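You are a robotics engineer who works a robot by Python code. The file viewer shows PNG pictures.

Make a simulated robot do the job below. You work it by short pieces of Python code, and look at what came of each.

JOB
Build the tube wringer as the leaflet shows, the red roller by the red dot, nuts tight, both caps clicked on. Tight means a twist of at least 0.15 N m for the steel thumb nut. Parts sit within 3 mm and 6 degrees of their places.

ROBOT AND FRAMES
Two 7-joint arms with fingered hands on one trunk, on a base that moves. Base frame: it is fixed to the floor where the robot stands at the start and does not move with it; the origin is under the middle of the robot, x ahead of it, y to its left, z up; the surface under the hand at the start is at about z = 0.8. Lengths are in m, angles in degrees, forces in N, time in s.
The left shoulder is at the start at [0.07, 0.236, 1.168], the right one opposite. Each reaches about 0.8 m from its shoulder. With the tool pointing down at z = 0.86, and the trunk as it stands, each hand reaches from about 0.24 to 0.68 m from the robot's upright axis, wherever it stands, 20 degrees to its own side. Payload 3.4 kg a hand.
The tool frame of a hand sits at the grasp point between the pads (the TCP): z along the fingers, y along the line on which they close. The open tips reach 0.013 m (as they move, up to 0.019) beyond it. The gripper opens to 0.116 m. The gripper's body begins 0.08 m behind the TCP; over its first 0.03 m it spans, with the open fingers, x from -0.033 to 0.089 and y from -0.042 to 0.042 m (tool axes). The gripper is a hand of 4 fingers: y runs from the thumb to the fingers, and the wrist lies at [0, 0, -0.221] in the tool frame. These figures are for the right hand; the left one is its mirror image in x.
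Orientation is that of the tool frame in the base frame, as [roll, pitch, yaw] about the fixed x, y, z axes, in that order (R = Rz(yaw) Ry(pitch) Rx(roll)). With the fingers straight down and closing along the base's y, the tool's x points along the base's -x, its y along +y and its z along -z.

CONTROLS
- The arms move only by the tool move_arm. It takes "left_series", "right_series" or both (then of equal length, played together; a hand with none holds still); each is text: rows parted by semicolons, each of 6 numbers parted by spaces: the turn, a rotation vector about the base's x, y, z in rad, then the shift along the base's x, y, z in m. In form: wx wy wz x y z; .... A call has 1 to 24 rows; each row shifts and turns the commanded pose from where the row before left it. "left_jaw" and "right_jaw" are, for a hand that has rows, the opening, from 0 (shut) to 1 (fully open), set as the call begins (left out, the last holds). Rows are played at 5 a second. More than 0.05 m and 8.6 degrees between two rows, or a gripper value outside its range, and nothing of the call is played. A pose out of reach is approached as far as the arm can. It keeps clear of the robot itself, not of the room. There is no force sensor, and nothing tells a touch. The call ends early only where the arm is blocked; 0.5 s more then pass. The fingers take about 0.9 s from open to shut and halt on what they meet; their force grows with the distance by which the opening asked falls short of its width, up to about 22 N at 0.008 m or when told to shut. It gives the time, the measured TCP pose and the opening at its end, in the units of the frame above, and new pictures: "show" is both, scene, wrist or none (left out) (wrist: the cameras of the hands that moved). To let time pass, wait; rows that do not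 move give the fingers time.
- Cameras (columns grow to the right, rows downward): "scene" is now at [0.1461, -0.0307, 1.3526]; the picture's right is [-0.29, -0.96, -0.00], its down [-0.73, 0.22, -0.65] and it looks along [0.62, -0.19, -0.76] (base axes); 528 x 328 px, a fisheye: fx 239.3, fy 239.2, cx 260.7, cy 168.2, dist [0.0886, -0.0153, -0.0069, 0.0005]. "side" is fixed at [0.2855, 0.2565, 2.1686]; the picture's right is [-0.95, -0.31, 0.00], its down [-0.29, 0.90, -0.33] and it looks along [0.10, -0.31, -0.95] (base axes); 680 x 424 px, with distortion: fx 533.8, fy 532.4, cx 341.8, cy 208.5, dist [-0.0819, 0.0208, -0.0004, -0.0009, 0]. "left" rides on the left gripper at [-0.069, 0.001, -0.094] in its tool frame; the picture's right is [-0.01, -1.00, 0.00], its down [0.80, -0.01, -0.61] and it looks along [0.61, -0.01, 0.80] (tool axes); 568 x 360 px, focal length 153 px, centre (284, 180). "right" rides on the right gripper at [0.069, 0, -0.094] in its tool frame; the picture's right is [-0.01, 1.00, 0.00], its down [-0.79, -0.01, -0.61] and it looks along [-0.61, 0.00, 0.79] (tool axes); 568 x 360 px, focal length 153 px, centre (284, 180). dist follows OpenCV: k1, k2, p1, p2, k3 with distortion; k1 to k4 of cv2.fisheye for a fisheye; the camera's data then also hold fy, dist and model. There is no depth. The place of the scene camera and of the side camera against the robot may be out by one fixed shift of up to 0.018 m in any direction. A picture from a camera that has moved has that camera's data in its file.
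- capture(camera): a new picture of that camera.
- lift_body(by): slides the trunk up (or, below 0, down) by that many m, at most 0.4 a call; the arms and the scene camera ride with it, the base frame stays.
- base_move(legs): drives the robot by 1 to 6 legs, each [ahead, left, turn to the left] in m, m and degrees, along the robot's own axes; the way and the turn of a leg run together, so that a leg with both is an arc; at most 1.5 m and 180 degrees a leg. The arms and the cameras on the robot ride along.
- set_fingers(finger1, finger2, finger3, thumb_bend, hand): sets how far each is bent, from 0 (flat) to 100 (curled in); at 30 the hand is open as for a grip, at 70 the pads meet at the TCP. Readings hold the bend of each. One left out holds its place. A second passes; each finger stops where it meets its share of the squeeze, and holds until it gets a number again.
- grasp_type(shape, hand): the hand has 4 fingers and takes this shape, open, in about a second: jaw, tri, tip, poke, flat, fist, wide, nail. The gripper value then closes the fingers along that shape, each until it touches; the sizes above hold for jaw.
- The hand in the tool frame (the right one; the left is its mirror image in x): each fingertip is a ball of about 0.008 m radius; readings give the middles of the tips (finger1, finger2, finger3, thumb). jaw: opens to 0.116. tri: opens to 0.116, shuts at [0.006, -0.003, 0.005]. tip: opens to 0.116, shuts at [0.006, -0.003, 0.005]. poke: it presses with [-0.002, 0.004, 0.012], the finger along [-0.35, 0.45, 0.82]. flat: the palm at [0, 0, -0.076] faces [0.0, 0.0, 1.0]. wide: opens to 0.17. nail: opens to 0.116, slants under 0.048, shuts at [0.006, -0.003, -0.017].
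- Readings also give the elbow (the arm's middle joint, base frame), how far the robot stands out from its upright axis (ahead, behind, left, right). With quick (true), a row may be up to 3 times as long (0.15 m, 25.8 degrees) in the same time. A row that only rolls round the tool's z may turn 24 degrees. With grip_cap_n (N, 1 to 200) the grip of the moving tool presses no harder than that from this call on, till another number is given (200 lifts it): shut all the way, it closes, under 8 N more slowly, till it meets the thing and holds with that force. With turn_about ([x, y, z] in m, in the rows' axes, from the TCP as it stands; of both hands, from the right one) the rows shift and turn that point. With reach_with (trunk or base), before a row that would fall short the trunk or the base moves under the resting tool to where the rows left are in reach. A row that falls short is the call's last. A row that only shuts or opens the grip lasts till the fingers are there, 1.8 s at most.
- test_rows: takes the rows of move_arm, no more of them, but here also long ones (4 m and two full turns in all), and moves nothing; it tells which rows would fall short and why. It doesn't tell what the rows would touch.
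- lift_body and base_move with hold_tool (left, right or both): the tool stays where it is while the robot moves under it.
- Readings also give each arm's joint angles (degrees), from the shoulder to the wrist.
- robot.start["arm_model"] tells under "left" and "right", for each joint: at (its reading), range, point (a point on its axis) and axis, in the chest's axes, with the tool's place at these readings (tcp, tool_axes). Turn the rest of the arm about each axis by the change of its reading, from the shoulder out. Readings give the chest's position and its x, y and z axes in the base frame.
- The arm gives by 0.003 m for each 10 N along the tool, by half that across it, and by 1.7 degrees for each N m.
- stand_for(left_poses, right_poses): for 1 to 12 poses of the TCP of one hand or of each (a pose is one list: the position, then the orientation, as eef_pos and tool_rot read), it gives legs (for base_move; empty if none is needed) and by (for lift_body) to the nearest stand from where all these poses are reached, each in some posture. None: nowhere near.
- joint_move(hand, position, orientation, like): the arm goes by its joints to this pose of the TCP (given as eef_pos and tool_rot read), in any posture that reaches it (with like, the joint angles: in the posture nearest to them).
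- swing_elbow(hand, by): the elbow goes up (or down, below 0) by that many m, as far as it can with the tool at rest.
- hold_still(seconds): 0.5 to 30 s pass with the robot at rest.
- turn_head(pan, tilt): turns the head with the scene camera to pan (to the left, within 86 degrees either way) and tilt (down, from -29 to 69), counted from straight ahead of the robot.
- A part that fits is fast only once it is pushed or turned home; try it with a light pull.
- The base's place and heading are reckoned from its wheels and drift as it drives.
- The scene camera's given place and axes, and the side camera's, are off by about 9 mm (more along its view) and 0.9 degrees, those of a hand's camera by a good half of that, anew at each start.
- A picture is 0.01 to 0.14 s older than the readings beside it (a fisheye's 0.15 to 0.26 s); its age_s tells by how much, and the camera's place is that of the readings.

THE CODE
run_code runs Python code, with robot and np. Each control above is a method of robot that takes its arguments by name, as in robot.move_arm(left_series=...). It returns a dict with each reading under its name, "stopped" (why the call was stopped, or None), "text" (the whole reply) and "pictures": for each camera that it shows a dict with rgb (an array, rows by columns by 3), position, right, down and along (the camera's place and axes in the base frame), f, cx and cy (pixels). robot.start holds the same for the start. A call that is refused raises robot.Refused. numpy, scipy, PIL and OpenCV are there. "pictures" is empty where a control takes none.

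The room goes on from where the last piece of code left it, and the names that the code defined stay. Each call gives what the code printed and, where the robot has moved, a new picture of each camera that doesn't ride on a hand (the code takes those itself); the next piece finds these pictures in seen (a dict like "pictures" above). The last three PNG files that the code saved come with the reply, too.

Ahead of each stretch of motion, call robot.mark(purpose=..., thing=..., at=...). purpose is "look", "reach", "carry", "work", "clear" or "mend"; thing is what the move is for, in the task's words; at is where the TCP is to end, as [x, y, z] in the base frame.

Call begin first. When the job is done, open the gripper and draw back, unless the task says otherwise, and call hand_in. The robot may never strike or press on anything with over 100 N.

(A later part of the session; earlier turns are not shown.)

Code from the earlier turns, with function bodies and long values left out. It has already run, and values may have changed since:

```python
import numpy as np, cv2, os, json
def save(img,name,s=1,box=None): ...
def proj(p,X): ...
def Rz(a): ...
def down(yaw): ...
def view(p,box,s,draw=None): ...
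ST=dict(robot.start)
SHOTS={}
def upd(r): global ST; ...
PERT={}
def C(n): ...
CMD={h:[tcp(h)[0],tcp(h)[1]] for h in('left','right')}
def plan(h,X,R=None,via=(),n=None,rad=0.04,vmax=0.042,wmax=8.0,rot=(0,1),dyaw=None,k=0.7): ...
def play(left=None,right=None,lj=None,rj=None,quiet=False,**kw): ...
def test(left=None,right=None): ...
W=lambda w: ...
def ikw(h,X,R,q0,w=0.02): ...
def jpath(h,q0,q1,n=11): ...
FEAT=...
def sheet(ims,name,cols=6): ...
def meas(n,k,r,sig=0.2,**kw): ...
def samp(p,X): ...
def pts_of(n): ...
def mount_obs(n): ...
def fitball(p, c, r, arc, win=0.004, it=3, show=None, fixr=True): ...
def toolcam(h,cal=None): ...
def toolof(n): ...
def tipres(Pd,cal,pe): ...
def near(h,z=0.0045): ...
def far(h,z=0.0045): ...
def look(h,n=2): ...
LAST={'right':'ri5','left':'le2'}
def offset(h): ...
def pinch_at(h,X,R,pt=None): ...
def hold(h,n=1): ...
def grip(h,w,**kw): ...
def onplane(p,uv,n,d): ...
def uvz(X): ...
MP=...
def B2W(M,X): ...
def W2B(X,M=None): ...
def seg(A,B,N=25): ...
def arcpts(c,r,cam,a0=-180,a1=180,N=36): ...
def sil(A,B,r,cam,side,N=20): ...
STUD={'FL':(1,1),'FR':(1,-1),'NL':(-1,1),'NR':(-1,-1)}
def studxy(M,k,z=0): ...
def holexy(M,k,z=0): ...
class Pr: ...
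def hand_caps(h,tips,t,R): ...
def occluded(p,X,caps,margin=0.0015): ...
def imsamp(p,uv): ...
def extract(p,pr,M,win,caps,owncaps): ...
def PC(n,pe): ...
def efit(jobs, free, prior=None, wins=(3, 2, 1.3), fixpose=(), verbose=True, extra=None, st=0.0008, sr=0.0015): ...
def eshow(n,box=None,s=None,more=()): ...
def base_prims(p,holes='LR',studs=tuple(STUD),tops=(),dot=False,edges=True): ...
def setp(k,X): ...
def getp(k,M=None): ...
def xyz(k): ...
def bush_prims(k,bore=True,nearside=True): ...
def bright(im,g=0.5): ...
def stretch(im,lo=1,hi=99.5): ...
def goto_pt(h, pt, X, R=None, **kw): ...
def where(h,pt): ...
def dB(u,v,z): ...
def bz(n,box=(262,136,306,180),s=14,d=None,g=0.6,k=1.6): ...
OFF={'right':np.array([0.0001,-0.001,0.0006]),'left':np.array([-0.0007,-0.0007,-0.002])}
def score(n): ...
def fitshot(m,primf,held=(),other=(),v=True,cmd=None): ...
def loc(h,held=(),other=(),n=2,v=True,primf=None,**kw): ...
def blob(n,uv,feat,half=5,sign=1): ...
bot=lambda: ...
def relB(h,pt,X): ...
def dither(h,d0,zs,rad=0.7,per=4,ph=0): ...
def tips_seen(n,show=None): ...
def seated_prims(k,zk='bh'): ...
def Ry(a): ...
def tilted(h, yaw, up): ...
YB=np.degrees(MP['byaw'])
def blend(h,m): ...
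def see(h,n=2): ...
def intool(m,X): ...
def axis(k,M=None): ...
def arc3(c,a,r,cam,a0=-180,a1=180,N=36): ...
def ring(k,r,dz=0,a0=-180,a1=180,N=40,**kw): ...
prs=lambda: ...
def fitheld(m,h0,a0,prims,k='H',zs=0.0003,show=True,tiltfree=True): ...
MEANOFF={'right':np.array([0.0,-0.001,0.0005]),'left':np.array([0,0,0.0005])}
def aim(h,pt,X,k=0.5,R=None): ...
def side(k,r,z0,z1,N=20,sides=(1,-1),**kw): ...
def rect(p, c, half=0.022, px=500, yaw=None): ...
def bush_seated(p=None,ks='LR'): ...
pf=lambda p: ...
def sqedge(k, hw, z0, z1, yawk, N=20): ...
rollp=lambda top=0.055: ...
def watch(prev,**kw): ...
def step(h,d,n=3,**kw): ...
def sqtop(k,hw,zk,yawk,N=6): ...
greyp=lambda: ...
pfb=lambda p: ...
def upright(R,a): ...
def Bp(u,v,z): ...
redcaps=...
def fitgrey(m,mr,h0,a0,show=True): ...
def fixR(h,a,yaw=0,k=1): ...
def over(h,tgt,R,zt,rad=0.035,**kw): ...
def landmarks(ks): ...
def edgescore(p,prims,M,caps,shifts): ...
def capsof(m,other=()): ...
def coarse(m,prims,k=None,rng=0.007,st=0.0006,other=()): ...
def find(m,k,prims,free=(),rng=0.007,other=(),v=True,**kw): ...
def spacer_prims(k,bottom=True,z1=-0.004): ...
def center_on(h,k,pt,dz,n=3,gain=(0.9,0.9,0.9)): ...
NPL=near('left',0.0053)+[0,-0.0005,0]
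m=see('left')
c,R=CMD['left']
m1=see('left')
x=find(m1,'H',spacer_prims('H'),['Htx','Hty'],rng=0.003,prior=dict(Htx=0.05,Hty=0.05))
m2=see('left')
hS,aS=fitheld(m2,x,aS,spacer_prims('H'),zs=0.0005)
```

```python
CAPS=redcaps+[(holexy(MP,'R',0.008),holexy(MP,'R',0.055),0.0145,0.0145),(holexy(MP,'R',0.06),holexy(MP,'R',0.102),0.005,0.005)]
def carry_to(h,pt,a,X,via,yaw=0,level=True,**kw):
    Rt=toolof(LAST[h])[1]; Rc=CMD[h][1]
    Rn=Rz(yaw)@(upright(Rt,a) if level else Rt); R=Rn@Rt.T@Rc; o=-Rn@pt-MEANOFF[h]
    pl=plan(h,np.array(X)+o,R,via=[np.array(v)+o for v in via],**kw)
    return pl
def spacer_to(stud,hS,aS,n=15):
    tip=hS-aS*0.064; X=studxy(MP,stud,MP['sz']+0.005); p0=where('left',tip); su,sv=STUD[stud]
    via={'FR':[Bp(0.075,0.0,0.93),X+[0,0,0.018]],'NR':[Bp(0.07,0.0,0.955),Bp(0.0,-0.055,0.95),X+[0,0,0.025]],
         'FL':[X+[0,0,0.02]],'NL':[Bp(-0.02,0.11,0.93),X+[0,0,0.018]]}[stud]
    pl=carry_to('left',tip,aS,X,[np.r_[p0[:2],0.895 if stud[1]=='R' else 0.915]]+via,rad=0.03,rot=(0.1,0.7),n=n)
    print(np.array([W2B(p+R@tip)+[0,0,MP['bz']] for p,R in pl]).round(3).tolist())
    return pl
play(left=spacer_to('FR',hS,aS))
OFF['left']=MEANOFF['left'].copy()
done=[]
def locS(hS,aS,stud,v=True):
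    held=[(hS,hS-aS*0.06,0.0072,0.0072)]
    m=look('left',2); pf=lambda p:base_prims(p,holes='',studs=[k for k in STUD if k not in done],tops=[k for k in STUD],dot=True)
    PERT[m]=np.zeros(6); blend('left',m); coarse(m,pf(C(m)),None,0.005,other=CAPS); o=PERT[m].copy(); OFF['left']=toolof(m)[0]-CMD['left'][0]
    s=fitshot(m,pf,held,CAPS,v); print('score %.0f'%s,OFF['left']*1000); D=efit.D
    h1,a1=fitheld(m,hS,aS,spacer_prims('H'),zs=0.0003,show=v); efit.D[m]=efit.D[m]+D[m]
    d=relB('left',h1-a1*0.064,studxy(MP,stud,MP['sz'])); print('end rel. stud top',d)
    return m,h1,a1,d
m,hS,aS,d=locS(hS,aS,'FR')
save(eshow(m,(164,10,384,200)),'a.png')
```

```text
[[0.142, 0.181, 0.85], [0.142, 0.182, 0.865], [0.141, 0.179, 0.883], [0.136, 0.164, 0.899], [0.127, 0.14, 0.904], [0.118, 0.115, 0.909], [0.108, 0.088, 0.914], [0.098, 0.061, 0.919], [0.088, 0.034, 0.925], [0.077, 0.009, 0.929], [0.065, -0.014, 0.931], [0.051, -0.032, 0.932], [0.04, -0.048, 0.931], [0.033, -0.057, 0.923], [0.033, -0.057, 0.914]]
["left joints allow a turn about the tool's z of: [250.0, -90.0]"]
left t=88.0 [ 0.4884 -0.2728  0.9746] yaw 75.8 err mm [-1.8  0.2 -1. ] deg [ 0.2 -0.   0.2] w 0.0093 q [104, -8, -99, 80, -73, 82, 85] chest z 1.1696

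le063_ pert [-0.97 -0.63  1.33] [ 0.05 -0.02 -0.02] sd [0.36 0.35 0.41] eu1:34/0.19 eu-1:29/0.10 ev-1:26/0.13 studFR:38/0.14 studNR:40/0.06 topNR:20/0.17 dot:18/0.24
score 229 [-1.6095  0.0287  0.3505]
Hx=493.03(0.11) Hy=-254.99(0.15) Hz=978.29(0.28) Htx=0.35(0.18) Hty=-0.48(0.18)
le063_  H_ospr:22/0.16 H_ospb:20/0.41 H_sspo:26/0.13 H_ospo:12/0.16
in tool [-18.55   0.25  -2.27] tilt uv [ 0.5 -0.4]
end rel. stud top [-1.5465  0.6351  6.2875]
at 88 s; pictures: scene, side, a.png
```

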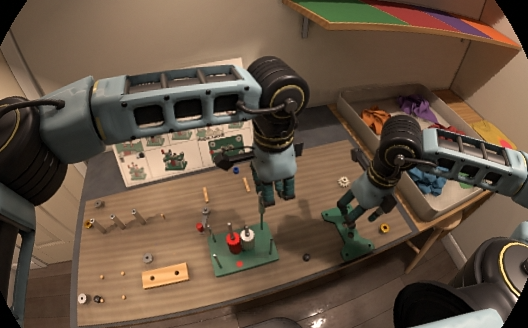

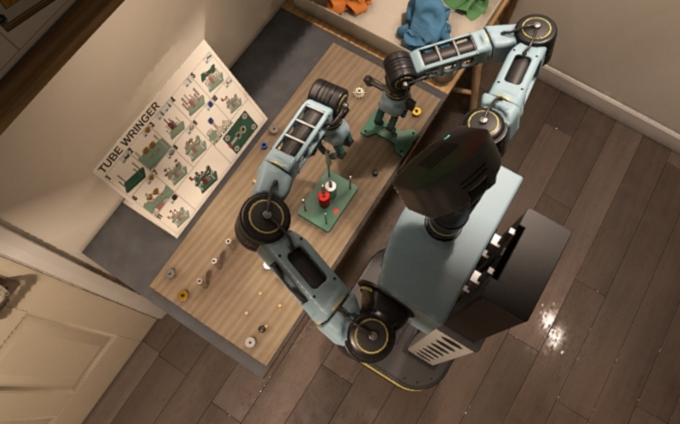

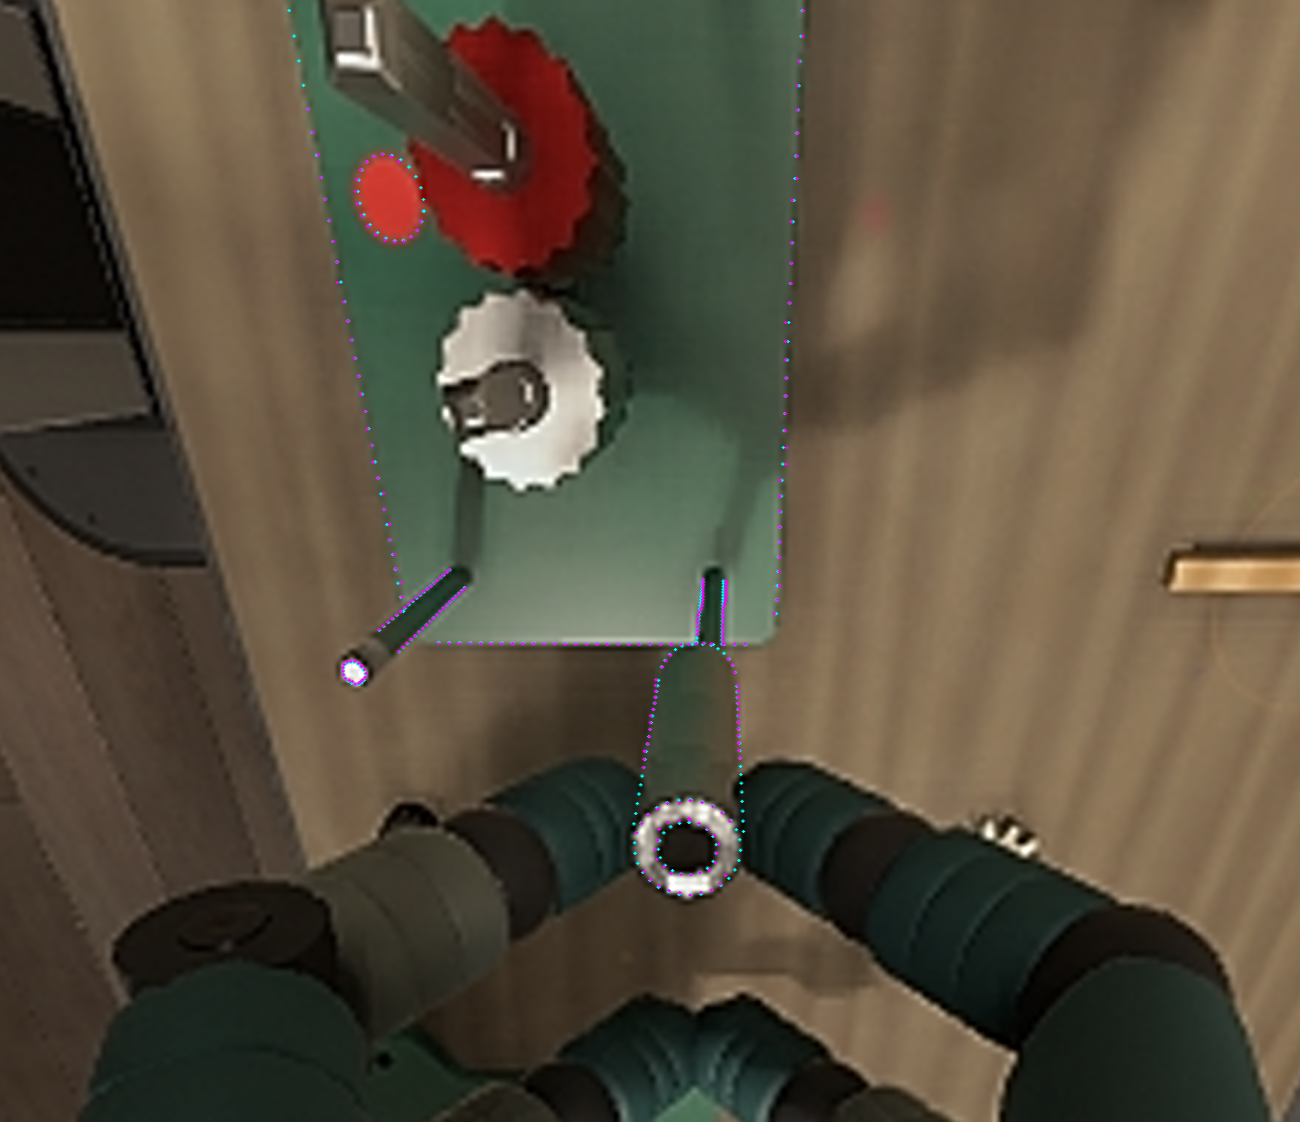

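```python
def thread_spacer(stud,hS,aS,d):
    c,R=CMD['left']; rel=np.array(MEANOFF['left']-OFF['left'])@Rz(YB)*1000*0.3
    du,dv=-d[0]-rel[0],-d[1]-rel[1]
    play(left=[(c+dB(du*0.7,dv*0.7,-d[2]*0.3),R),(c+dB(du,dv,-d[2]*0.6),R),(c+dB(du,dv,-d[2]),R),(c+dB(du,dv,-d[2]-4),R),(c+dB(du,dv,-d[2]-9),R)],quiet=True)
    m,h1,a1,d=locS(hS,aS,stud,v=False)
    if d[2]>-6: print('NOT ON'); return m,h1,a1,d
    top=relB('left',h1,studxy(MP,stud,MP['sz'])); print('top',top)
    play(left=plan('left',CMD['left'][0]+dB(-top[0]*0.7,-top[1]*0.7,-(MP['sz']*1000+d[2])+1.0),n=8,k=0.8),quiet=True)
    done.append(stud)
    m,h1,a1,d=locS(h1,a1,stud,v=False); print('height of end above base',d[2]+MP['sz']*1000)
    return m,h1,a1,d
m,h1,a1,d=thread_spacer('FR',hS,aS,d)
save(eshow(m,(124,10,404,220)),'a.png')
```

```text
["left joints allow a turn about the tool's z of: [250.0, -90.0]"]
score 213 [-2.4097  0.5767  1.1755]
in tool [-18.74  -0.45  -2.23] tilt uv [0.5 0.2]
end rel. stud top [-0.5931  0.0272 -8.2141]
top [-0.0686  0.1951 55.7836]
["left joints allow a turn about the tool's z of: [250.0, -90.0]"]
score 207 [-2.5528  1.2528  0.1504]
in tool [-18.16  -0.59  -2.35] tilt uv [ 0.3 -0. ]
end rel. stud top [ -0.5168   0.1131 -83.5348]
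height of end above base 0.11939408911113958
at 92 s; pictures: scene, side, a.png
```

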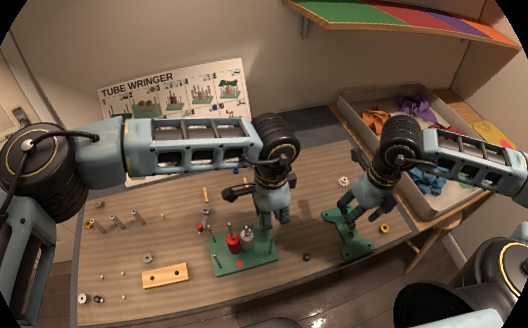

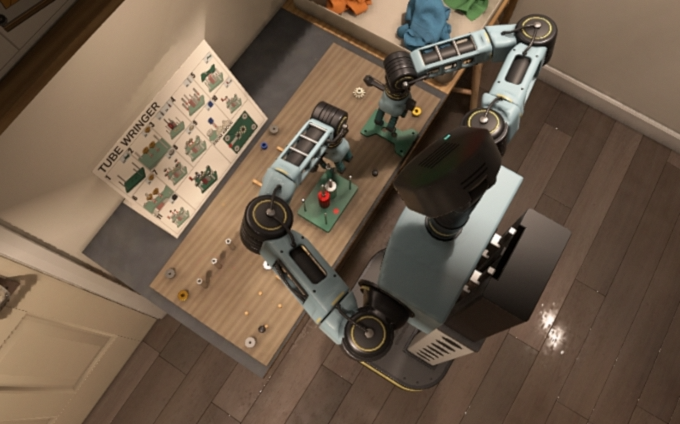

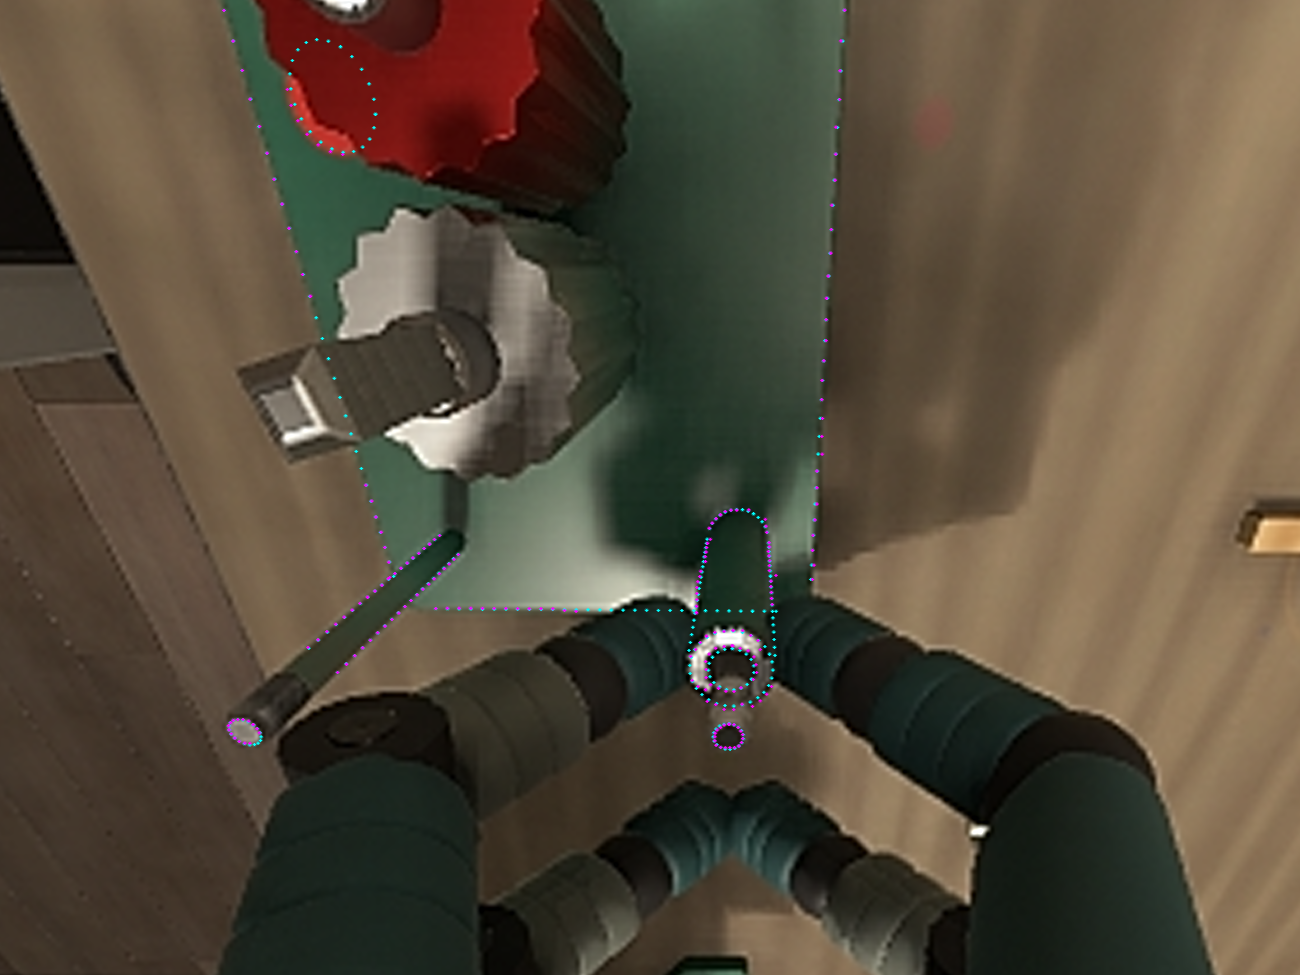

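```python
NPL=near('left',0.0053)+[0,0.0002,0]; FPL=far('left',0.0053)+[-0.0003,0.0002,0]
def release(h,w,thing,n=2):
    robot.mark(purpose='clear',thing=thing,at=(CMD[h][0]+[0,0,0.05]).tolist())
    play(**{h:hold(h,n),h[0]+'j':W(w)},quiet=True)
def to_spacer(k,nxt,pt,via,thing,n=15):
    R=down(YB+90); tgt=pinch_at('left',getp(k)+[0,0,0.010],R,pt)-MEANOFF['left']+dB(1,0,0)
    robot.mark(purpose='reach',thing=thing,at=(tgt-[0,0,0.017]).tolist())
    play(left=plan('left',tgt,R,via=via+[tgt+[0,0,0.035]],rad=0.03,n=n),quiet=True)
    m=see('left'); find(m,k,spacer_prims(k),v=False)
    if nxt: find(m,nxt,spacer_prims(nxt)[:2],v=False); print('pitch',np.linalg.norm(getp(k)-getp(nxt)))
    center_on('left',k,pt,-0.007,gain=(0.85,0.85,1))
    m=see('left'); x=find(m,k,spacer_prims(k),rng=0.004,v=False)
    if nxt: find(m,nxt,spacer_prims(nxt)[:2],rng=0.004,v=False); print('pitch',np.linalg.norm(getp(k)-getp(nxt)))
    return m,x
release('left',0.026,'first spacer')
p0=CMD['left'][0]
m,x=to_spacer('S2','S3',NPL,[np.r_[p0[:2],0.95],Bp(0.095,-0.02,0.955)],'second spacer')
save(eshow(m,(214,0,354,200),5),'a.png')
```

```text
["left joints allow a turn about the tool's z of: [250.0, -90.0]"]
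["left joints allow a turn about the tool's z of: [220.0, -120.0]"]
S2 coarse [-0.4 -1. ] in tool [-15.94   0.34  15.18]
S3 coarse [2.  1.4] in tool [-76.18   0.43  15.3 ]
pitch 0.060234160317778805
shift [ -0.8  -2.5 -16.9]
["left joints allow a turn about the tool's z of: [220.0, -120.0]"]
S2 coarse [0.2 0.2] in tool [-18.46   0.75  -1.23]
S3 coarse [ 0.2 -0.4] in tool [-78.35   0.82  -1.05]
pitch 0.05989272232497963
at 97 s; pictures: scene, side, a.png
```

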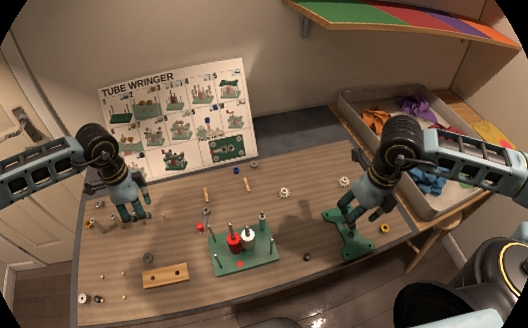

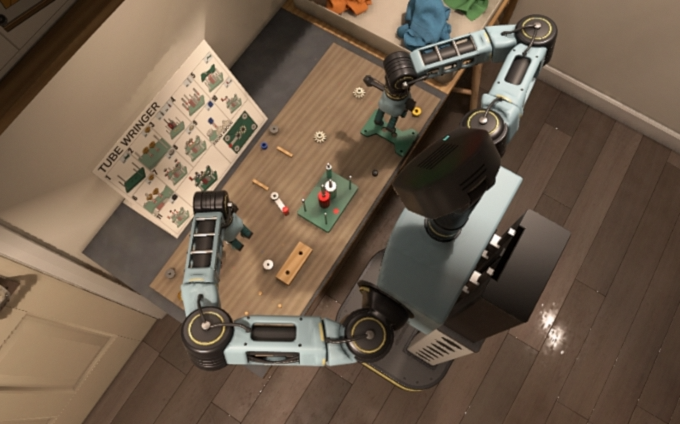

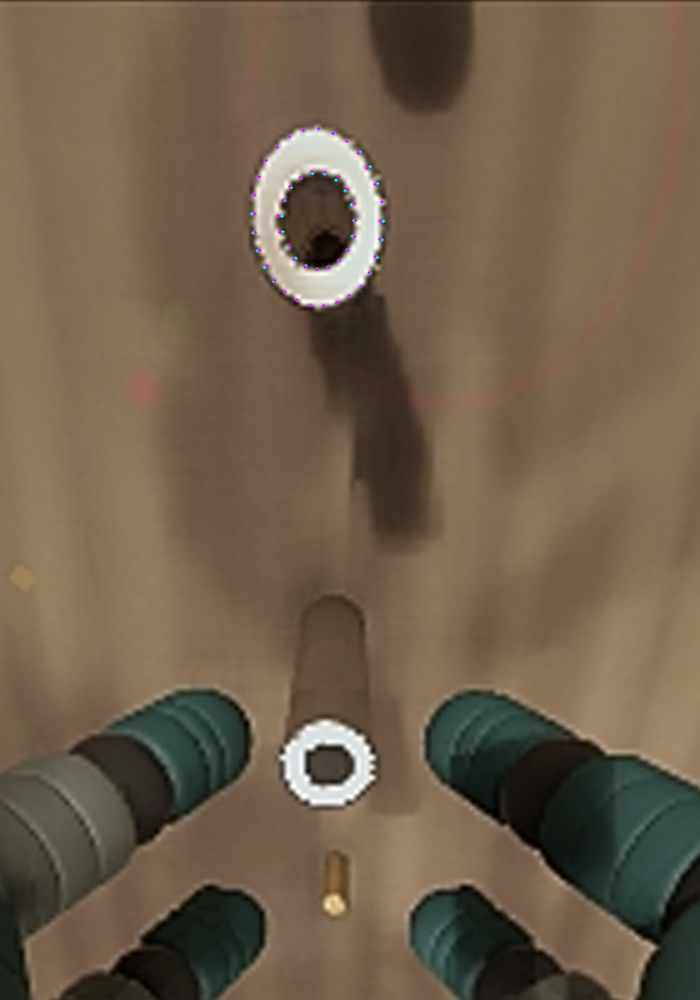

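```python
def pick_spacer(k,x,pt,stud,thing,fingers=None):
    c,R=CMD['left']; d=R@((x-pt)*[0.7,0.5,0])
    if fingers is None: play(left=[(c+d,R)]*5,lj=W(0.006),quiet=True)
    else:
        if np.linalg.norm(d)>0.0007: play(left=[(c+d,R)],quiet=True)
        upd(robot.set_fingers(hand='left',**fingers))
    robot.mark(purpose='carry',thing=thing,at=studxy(MP,stud,0.065).tolist())
    play(left=plan('left',CMD['left'][0]+[0,0,0.035],n=4),quiet=True)
    m2=see('left'); print(ST['left_fingertips'],ST['left_bend'])
    t,Rt=toolof(m2); setp('H',t+Rt@np.r_[pt[:2],x[2]]); MP.update(Htx=0,Hty=0)
    coarse(m2,spacer_prims('H')[:2],'H',0.003)
    hS,aS=fitheld(m2,intool(m2,getp('H')),Rt.T@[0,0,1],spacer_prims('H'),zs=0.0004)
    hS,aS=fitheld(m2,hS,aS,spacer_prims('H'),zs=0.0004,show=False)
    return m2,hS,aS
m2,hS,aS=pick_spacer('S2',x,NPL,'NR','second spacer')
a=eshow(m2,(254,105,314,170),8)
if abs(hS[0]+0.019)<0.003 and np.degrees(np.arccos(-aS[2]))<4:
    pl=spacer_to('NR',hS,aS,n=19); test(pl); play(left=pl)
    m,hS,aS,d=locS(hS,aS,'NR'); save(eshow(m,(164,10,384,200)),'b.png')
save(a,'a.png')
```

```text
["left joints allow a turn about the tool's z of: [220.0, -120.0]"]
["left joints allow a turn about the tool's z of: [220.0, -120.0]"]
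[[-0.019, 0.0139, 0.0043], [0.0191, 0.0058, 0.0022], [0.0191, -0.0072, 0.0014], [-0.0187, -0.0125, 0.0039]] [66.0, 71.0, 71.0, 66.0]
Hx=671.32(0.11) Hy=4.98(0.21) Hz=908.89(0.37) Htx=-0.58(0.16) Hty=-0.69(0.18)
le068_  H_ospr:24/0.28 H_ospb:20/0.24 H_sspo:28/0.11 H_ospo:14/0.07
in tool [-17.85   0.73  -1.49] tilt uv [-0.4 -0.8]
in tool [-17.97   0.71  -1.72] tilt uv [-0.4 -0.8]
[[0.141, 0.239, 0.855], [0.141, 0.24, 0.869], [0.14, 0.237, 0.887], [0.135, 0.221, 0.9], [0.128, 0.199, 0.907], [0.121, 0.173, 0.913], [0.113, 0.146, 0.92], [0.105, 0.118, 0.927], [0.096, 0.089, 0.934], [0.088, 0.06, 0.941], [0.079, 0.03, 0.949], [0.067, 0.003, 0.954], [0.047, -0.018, 0.954], [0.026, -0.034, 0.953], [0.006, -0.048, 0.951], [-0.014, -0.056, 0.946], [-0.029, -0.057, 0.937], [-0.033, -0.057, 0.923], [-0.033, -0.057, 0.914]]
every row is in reach
left fingertips at the last pose, as now bent (base frame): [[0.417, -0.233, 0.971], [0.415, -0.272, 0.973], [0.428, -0.275, 0.973], [0.442, -0.24, 0.971]]
["left joints allow a turn about the tool's z of: [270.0, -80.0]"]
left t=105.1 [ 0.427  -0.2556  0.9771] yaw 75.8 err mm [0.2 0.5 0.6] deg [ 0.1 -0.1  0.2] w 0.0085 q [110, -7, -100, 94, -70, 76, 97] chest z 1.1696

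le069_ pert [-0.93 -0.01  1.26] [ 0.04 -0.01 -0.06] sd [0.36 0.39 0.45] eu1:31/0.31 eu-1:34/0.25 ev-1:26/0.04 studNR:39/0.14 topFR:20/0.20 dot:24/0.34
score 173 [-1.2518 -0.0433  0.1939]
Hx=429.33(0.10) Hy=-238.46(0.16) Hz=978.19(0.28) Htx=0.60(0.18) Hty=-0.84(0.19)
le069_  H_ospr:24/0.18 H_ospb:20/0.38 H_sspo:28/0.12 H_ospo:11/0.14
in tool [-18.     0.76  -1.63] tilt uv [ 0.8 -0.7]
end rel. stud top [-1.8263  1.1135  6.1968]
at 105 s; pictures: scene, side, b.png, a.png
```

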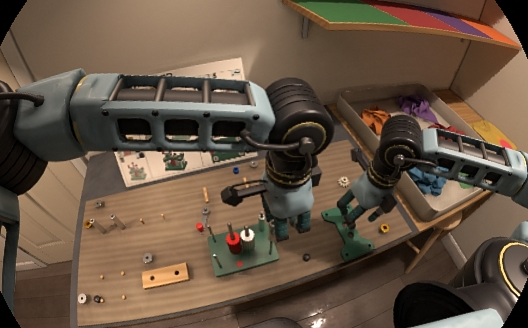

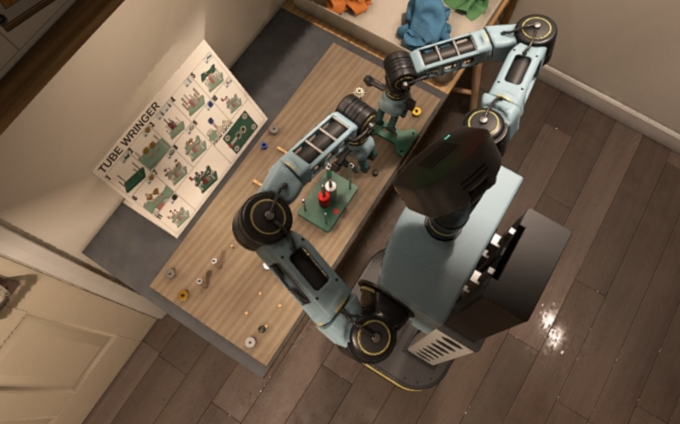

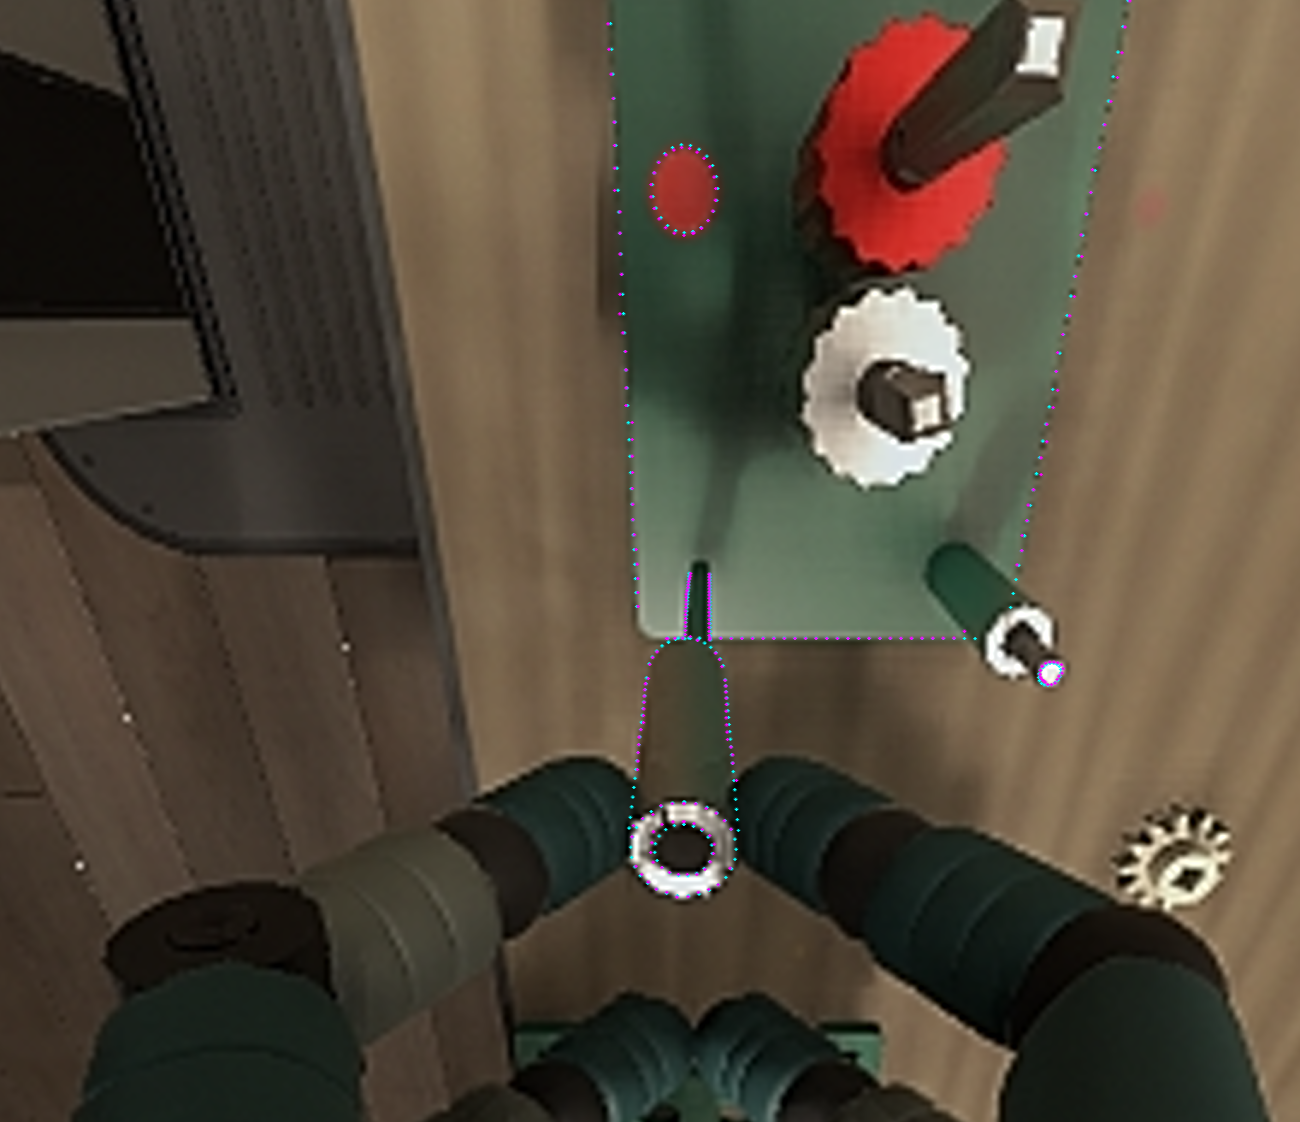

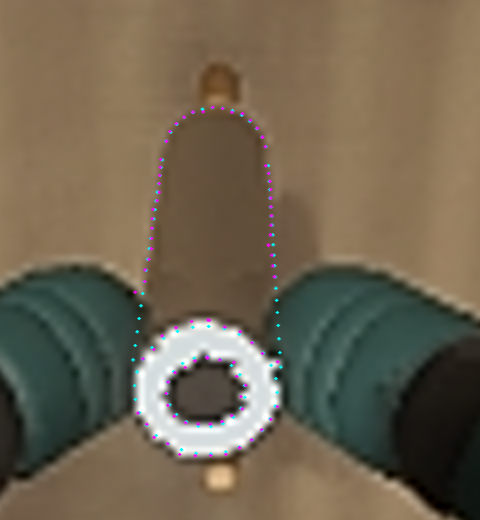

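```python
MEANOFF['left']=np.array([-0.0018,0.0004,0.0004])
m,h1,a1,d=thread_spacer('NR',hS,aS,d)
save(eshow(m,(124,10,404,220),3.5),'a.png')
if d[2]+MP['sz']*1000<2.5:
    release('left',0.026,'second spacer')
    p0=CMD['left'][0]; MA=MEANOFF['left'].copy(); MEANOFF['left']=np.array([-0.0003,0.001,-0.0003])
    m,x=to_spacer('S3','S4',FPL,[np.r_[p0[:2],0.985],Bp(0.03,0.07,0.99)],'third spacer',n=19)
    save(view(SHOTS[m],(214,20,354,230),5),'b.png')
```

```text
["left joints allow a turn about the tool's z of: [270.0, -80.0]"]
score 157 [-2.7437  1.0053 -1.1696]
in tool [-18.04   1.21  -1.52] tilt uv [-0.4 -0.6]
end rel. stud top [ -0.5849   0.5278 -10.4696]
top [-1.0629 -0.1433 53.5251]
["left joints allow a turn about the tool's z of: [270.0, -80.0]"]
score 112 [-1.4647 -0.0949 -0.9507]
in tool [-18.27   1.66  -1.43] tilt uv [-0.2 -0.2]
end rel. stud top [  0.8943  -0.298  -82.5296]
height of end above base 1.124621149807524
["left joints allow a turn about the tool's z of: [270.0, -80.0]"]
["left joints allow a turn about the tool's z of: [210.0, -130.0]"]
S3 coarse [-0.4  2. ] in tool [16.79  2.84 15.11]
S4 coarse [1.4 2.6] in tool [-43.2    2.74  15.18]
pitch 0.05999281321630477
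shift [ -1.8   2.1 -16.8]
["left joints allow a turn about the tool's z of: [210.0, -130.0]"]
S3 coarse [ 0.8 -1. ] in tool [18.57 -0.57 -2.33]
S4 coarse [ 0.8 -1. ] in tool [-41.32  -0.59  -2.35]
pitch 0.059893630594317626
at 116 s; pictures: scene, side, a.png, b.png
```

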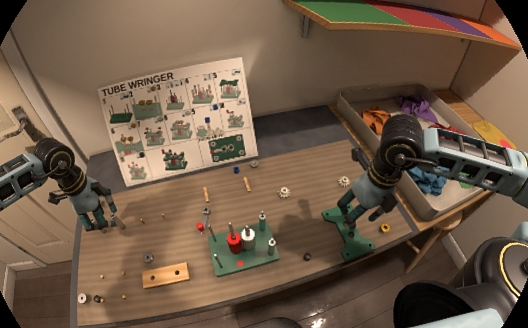

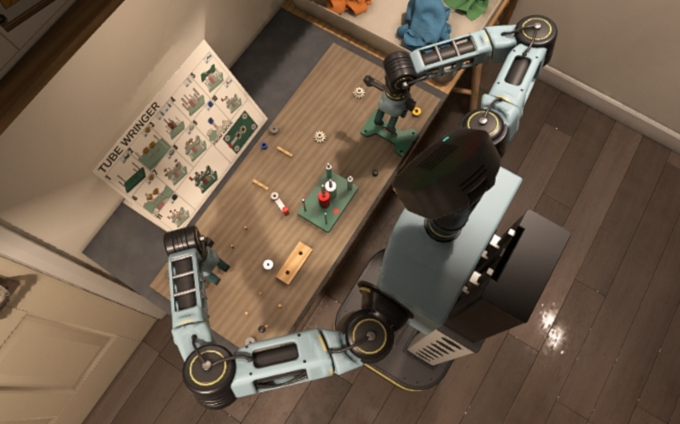

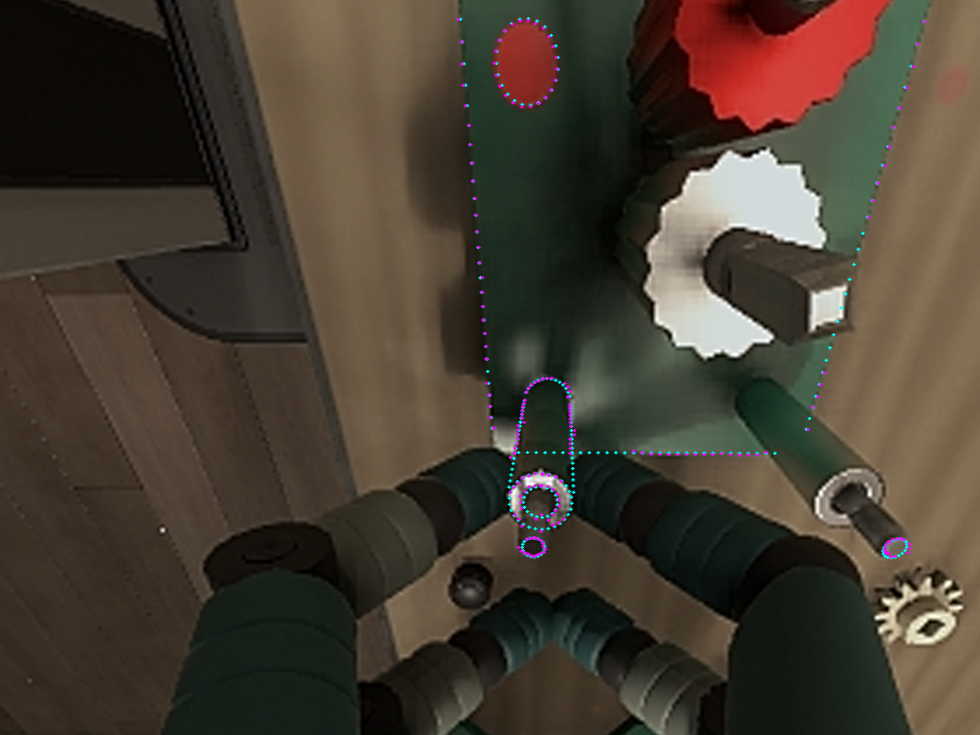

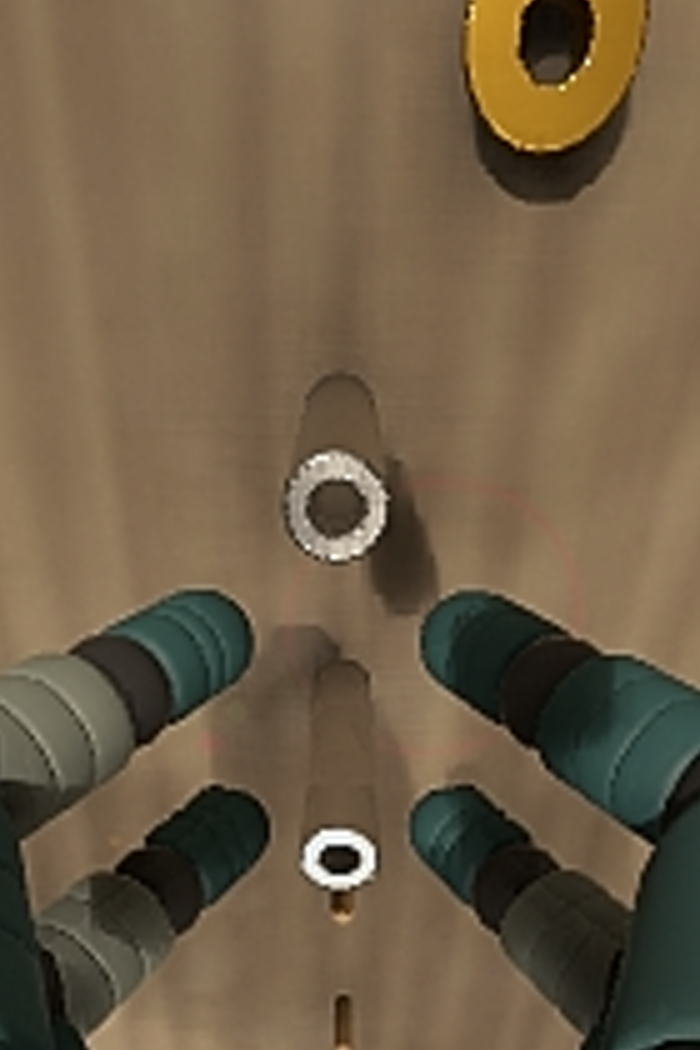

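```python
m2,hS,aS=pick_spacer('S3',x,FPL,'NL','third spacer',dict(finger2=70,finger3=70))
save(eshow(m2,(244,135,324,215),9),'a.png')
```

```text
["left joints allow a turn about the tool's z of: [210.0, -130.0]"]
[[-0.0192, 0.0205, 0.0054], [0.0195, 0.0139, 0.0075], [0.0188, -0.0109, 0.0058], [-0.0199, -0.0212, 0.0043]] [61.0, 65.0, 68.0, 61.0]
Hx=683.68(0.15) Hy=67.44(0.34) Hz=908.80(0.38) Htx=-0.36(0.44) Hty=-0.16(0.37)
le074_  H_ospr:25/0.19 H_ospb:20/0.47 H_sspo:13/0.71 H_ospo:8/0.27
in tool [18.82  2.58 -2.53] tilt uv [-0.3 -0.2]
in tool [18.66  2.58 -2.72] tilt uv [-0.3 -0.2]
at 119 s; pictures: scene, side, a.png
```

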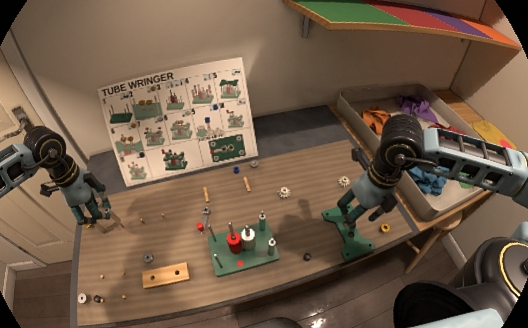

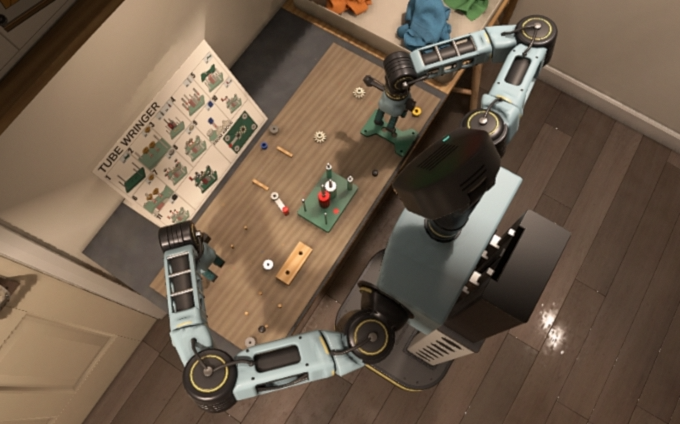

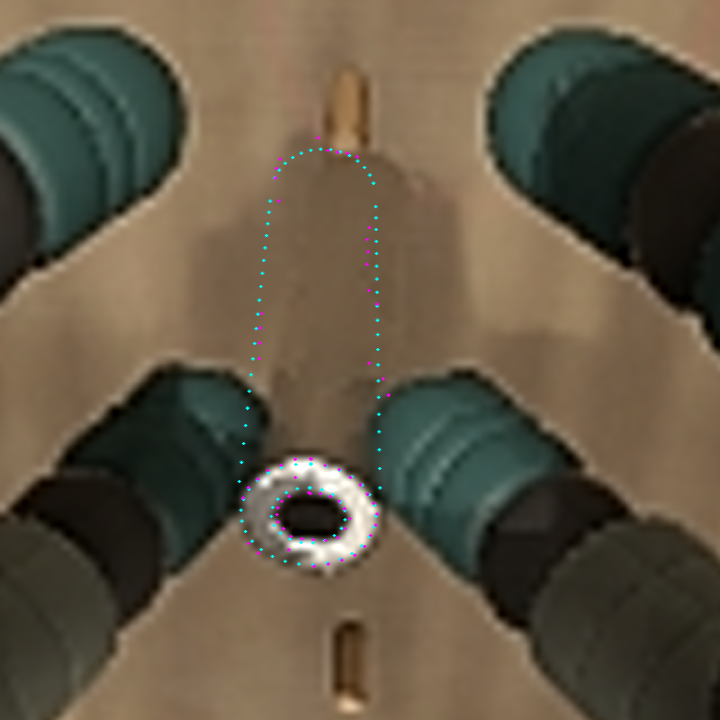

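```python
mm=see('left',6)
def enh(n,box,s,lo=None,hi=None,d=None):
    p=dict(C(n)); x0,y0,x1,y1=box; sub=p['rgb'][y0:y1,x0:x1].astype(float); 
    Y=FEAT['Y'](sub); lo_,hi_=np.percentile(Y,[lo or 20,hi or 85])
    im=p['rgb'].astype(float); mean=np.median(sub.reshape(-1,3),0)
    p['rgb']=np.clip((im-mean)*200/(hi_-lo_)+128,0,255).astype(np.uint8); return view(p,box,s,d)
t,Rt=toolof(mm); setp('H',t+Rt@hS)
save(np.hstack([enh(mm,(266,145,300,200),18),enh(mm,(266,145,300,200),18,d=[(pr.fn(MP,C(mm)['position']),(0,255,255)) for pr in spacer_prims('H')])]),'a.png')
```

```text
at 119 s; pictures: a.png
```

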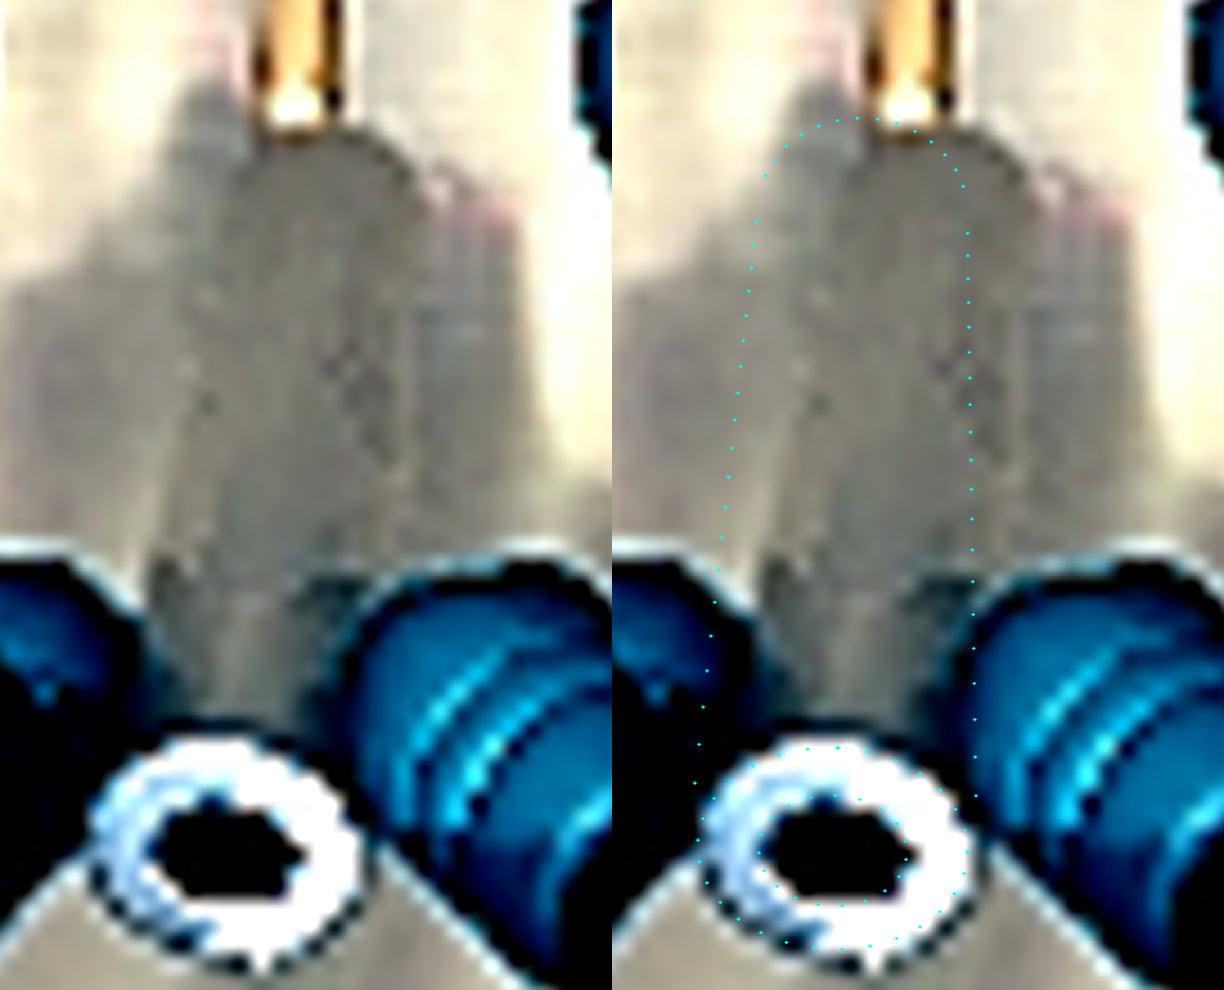

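```python
a_w=Rz(YB)@np.array([np.radians(-4.7),np.radians(0.3),1]); a_w/=np.linalg.norm(a_w)
hS,aS=fitheld(mm,hS,Rt.T@a_w,spacer_prims('H'),zs=0.0003)
a=enh(mm,(266,145,300,200),12,d=[(pr.fn(MP,C(mm)['position']),(255,0,0)) for pr in spacer_prims('H')]); save(a,'a.png')
MEANOFF['left']=MA.copy()
pl=spacer_to('NL',hS,aS,n=15); test(pl); play(left=pl)
m,hS,aS,d=locS(hS,aS,'NL'); save(eshow(m,(204,100,384,250)),'b.png')
```

```text
Hx=683.92(0.13) Hy=67.72(0.26) Hz=908.97(0.29) Htx=-4.57(0.26) Hty=1.29(0.26)
le075_  H_ospr:25/0.15 H_ospb:20/0.31 H_sspo:17/0.54 H_ospo:14/0.08
in tool [18.48  2.42 -2.7 ] tilt uv [-4.7  0.1]
[[0.144, 0.301, 0.857], [0.145, 0.302, 0.874], [0.146, 0.301, 0.896], [0.136, 0.288, 0.914], [0.116, 0.266, 0.917], [0.095, 0.241, 0.919], [0.073, 0.216, 0.921], [0.051, 0.19, 0.923], [0.029, 0.165, 0.925], [0.008, 0.141, 0.927], [-0.01, 0.117, 0.929], [-0.022, 0.094, 0.93], [-0.027, 0.073, 0.93], [-0.031, 0.058, 0.923], [-0.031, 0.058, 0.913]]
every row is in reach
left fingertips at the last pose, as now bent (base frame): [[0.45, -0.085, 0.969], [0.447, -0.123, 0.966], [0.472, -0.129, 0.965], [0.491, -0.095, 0.966]]
["left joints allow a turn about the tool's z of: [260.0, -140.0]"]
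left t=122.9 [ 0.4661 -0.1086  0.9742] yaw 75.7 err mm [-1.4  1.2  0.4] deg [-0.  -0.1  0.1] w 0.0266 q [112, 24, -104, 121, -70, 76, 90] chest z 1.1685

le076_ pert [-0.46 -0.44  1.29] [-0.01 -0.   -0.  ] sd [0.39 0.42 0.62] eu1:12/0.30 ev1:30/0.13 eu-1:15/0.14 studFL:30/0.08 studNL:40/0.15 topNR:15/0.15 dot:4/0.13
score 164 [-1.5953  0.8821 -0.4911]
Hx=458.40(0.15) Hy=-127.76(0.26) Hz=976.18(0.29) Htx=-0.99(0.22) Hty=0.21(0.26)
le076_  H_ospr:27/0.14 H_ospb:20/0.25 H_sspo:28/0.16 H_ospo:10/0.09
in tool [20.07  2.82 -2.77] tilt uv [-1. -0.]
end rel. stud top [ 0.8097 -1.0257  4.1875]
at 123 s; pictures: scene, side, a.png, b.png
```

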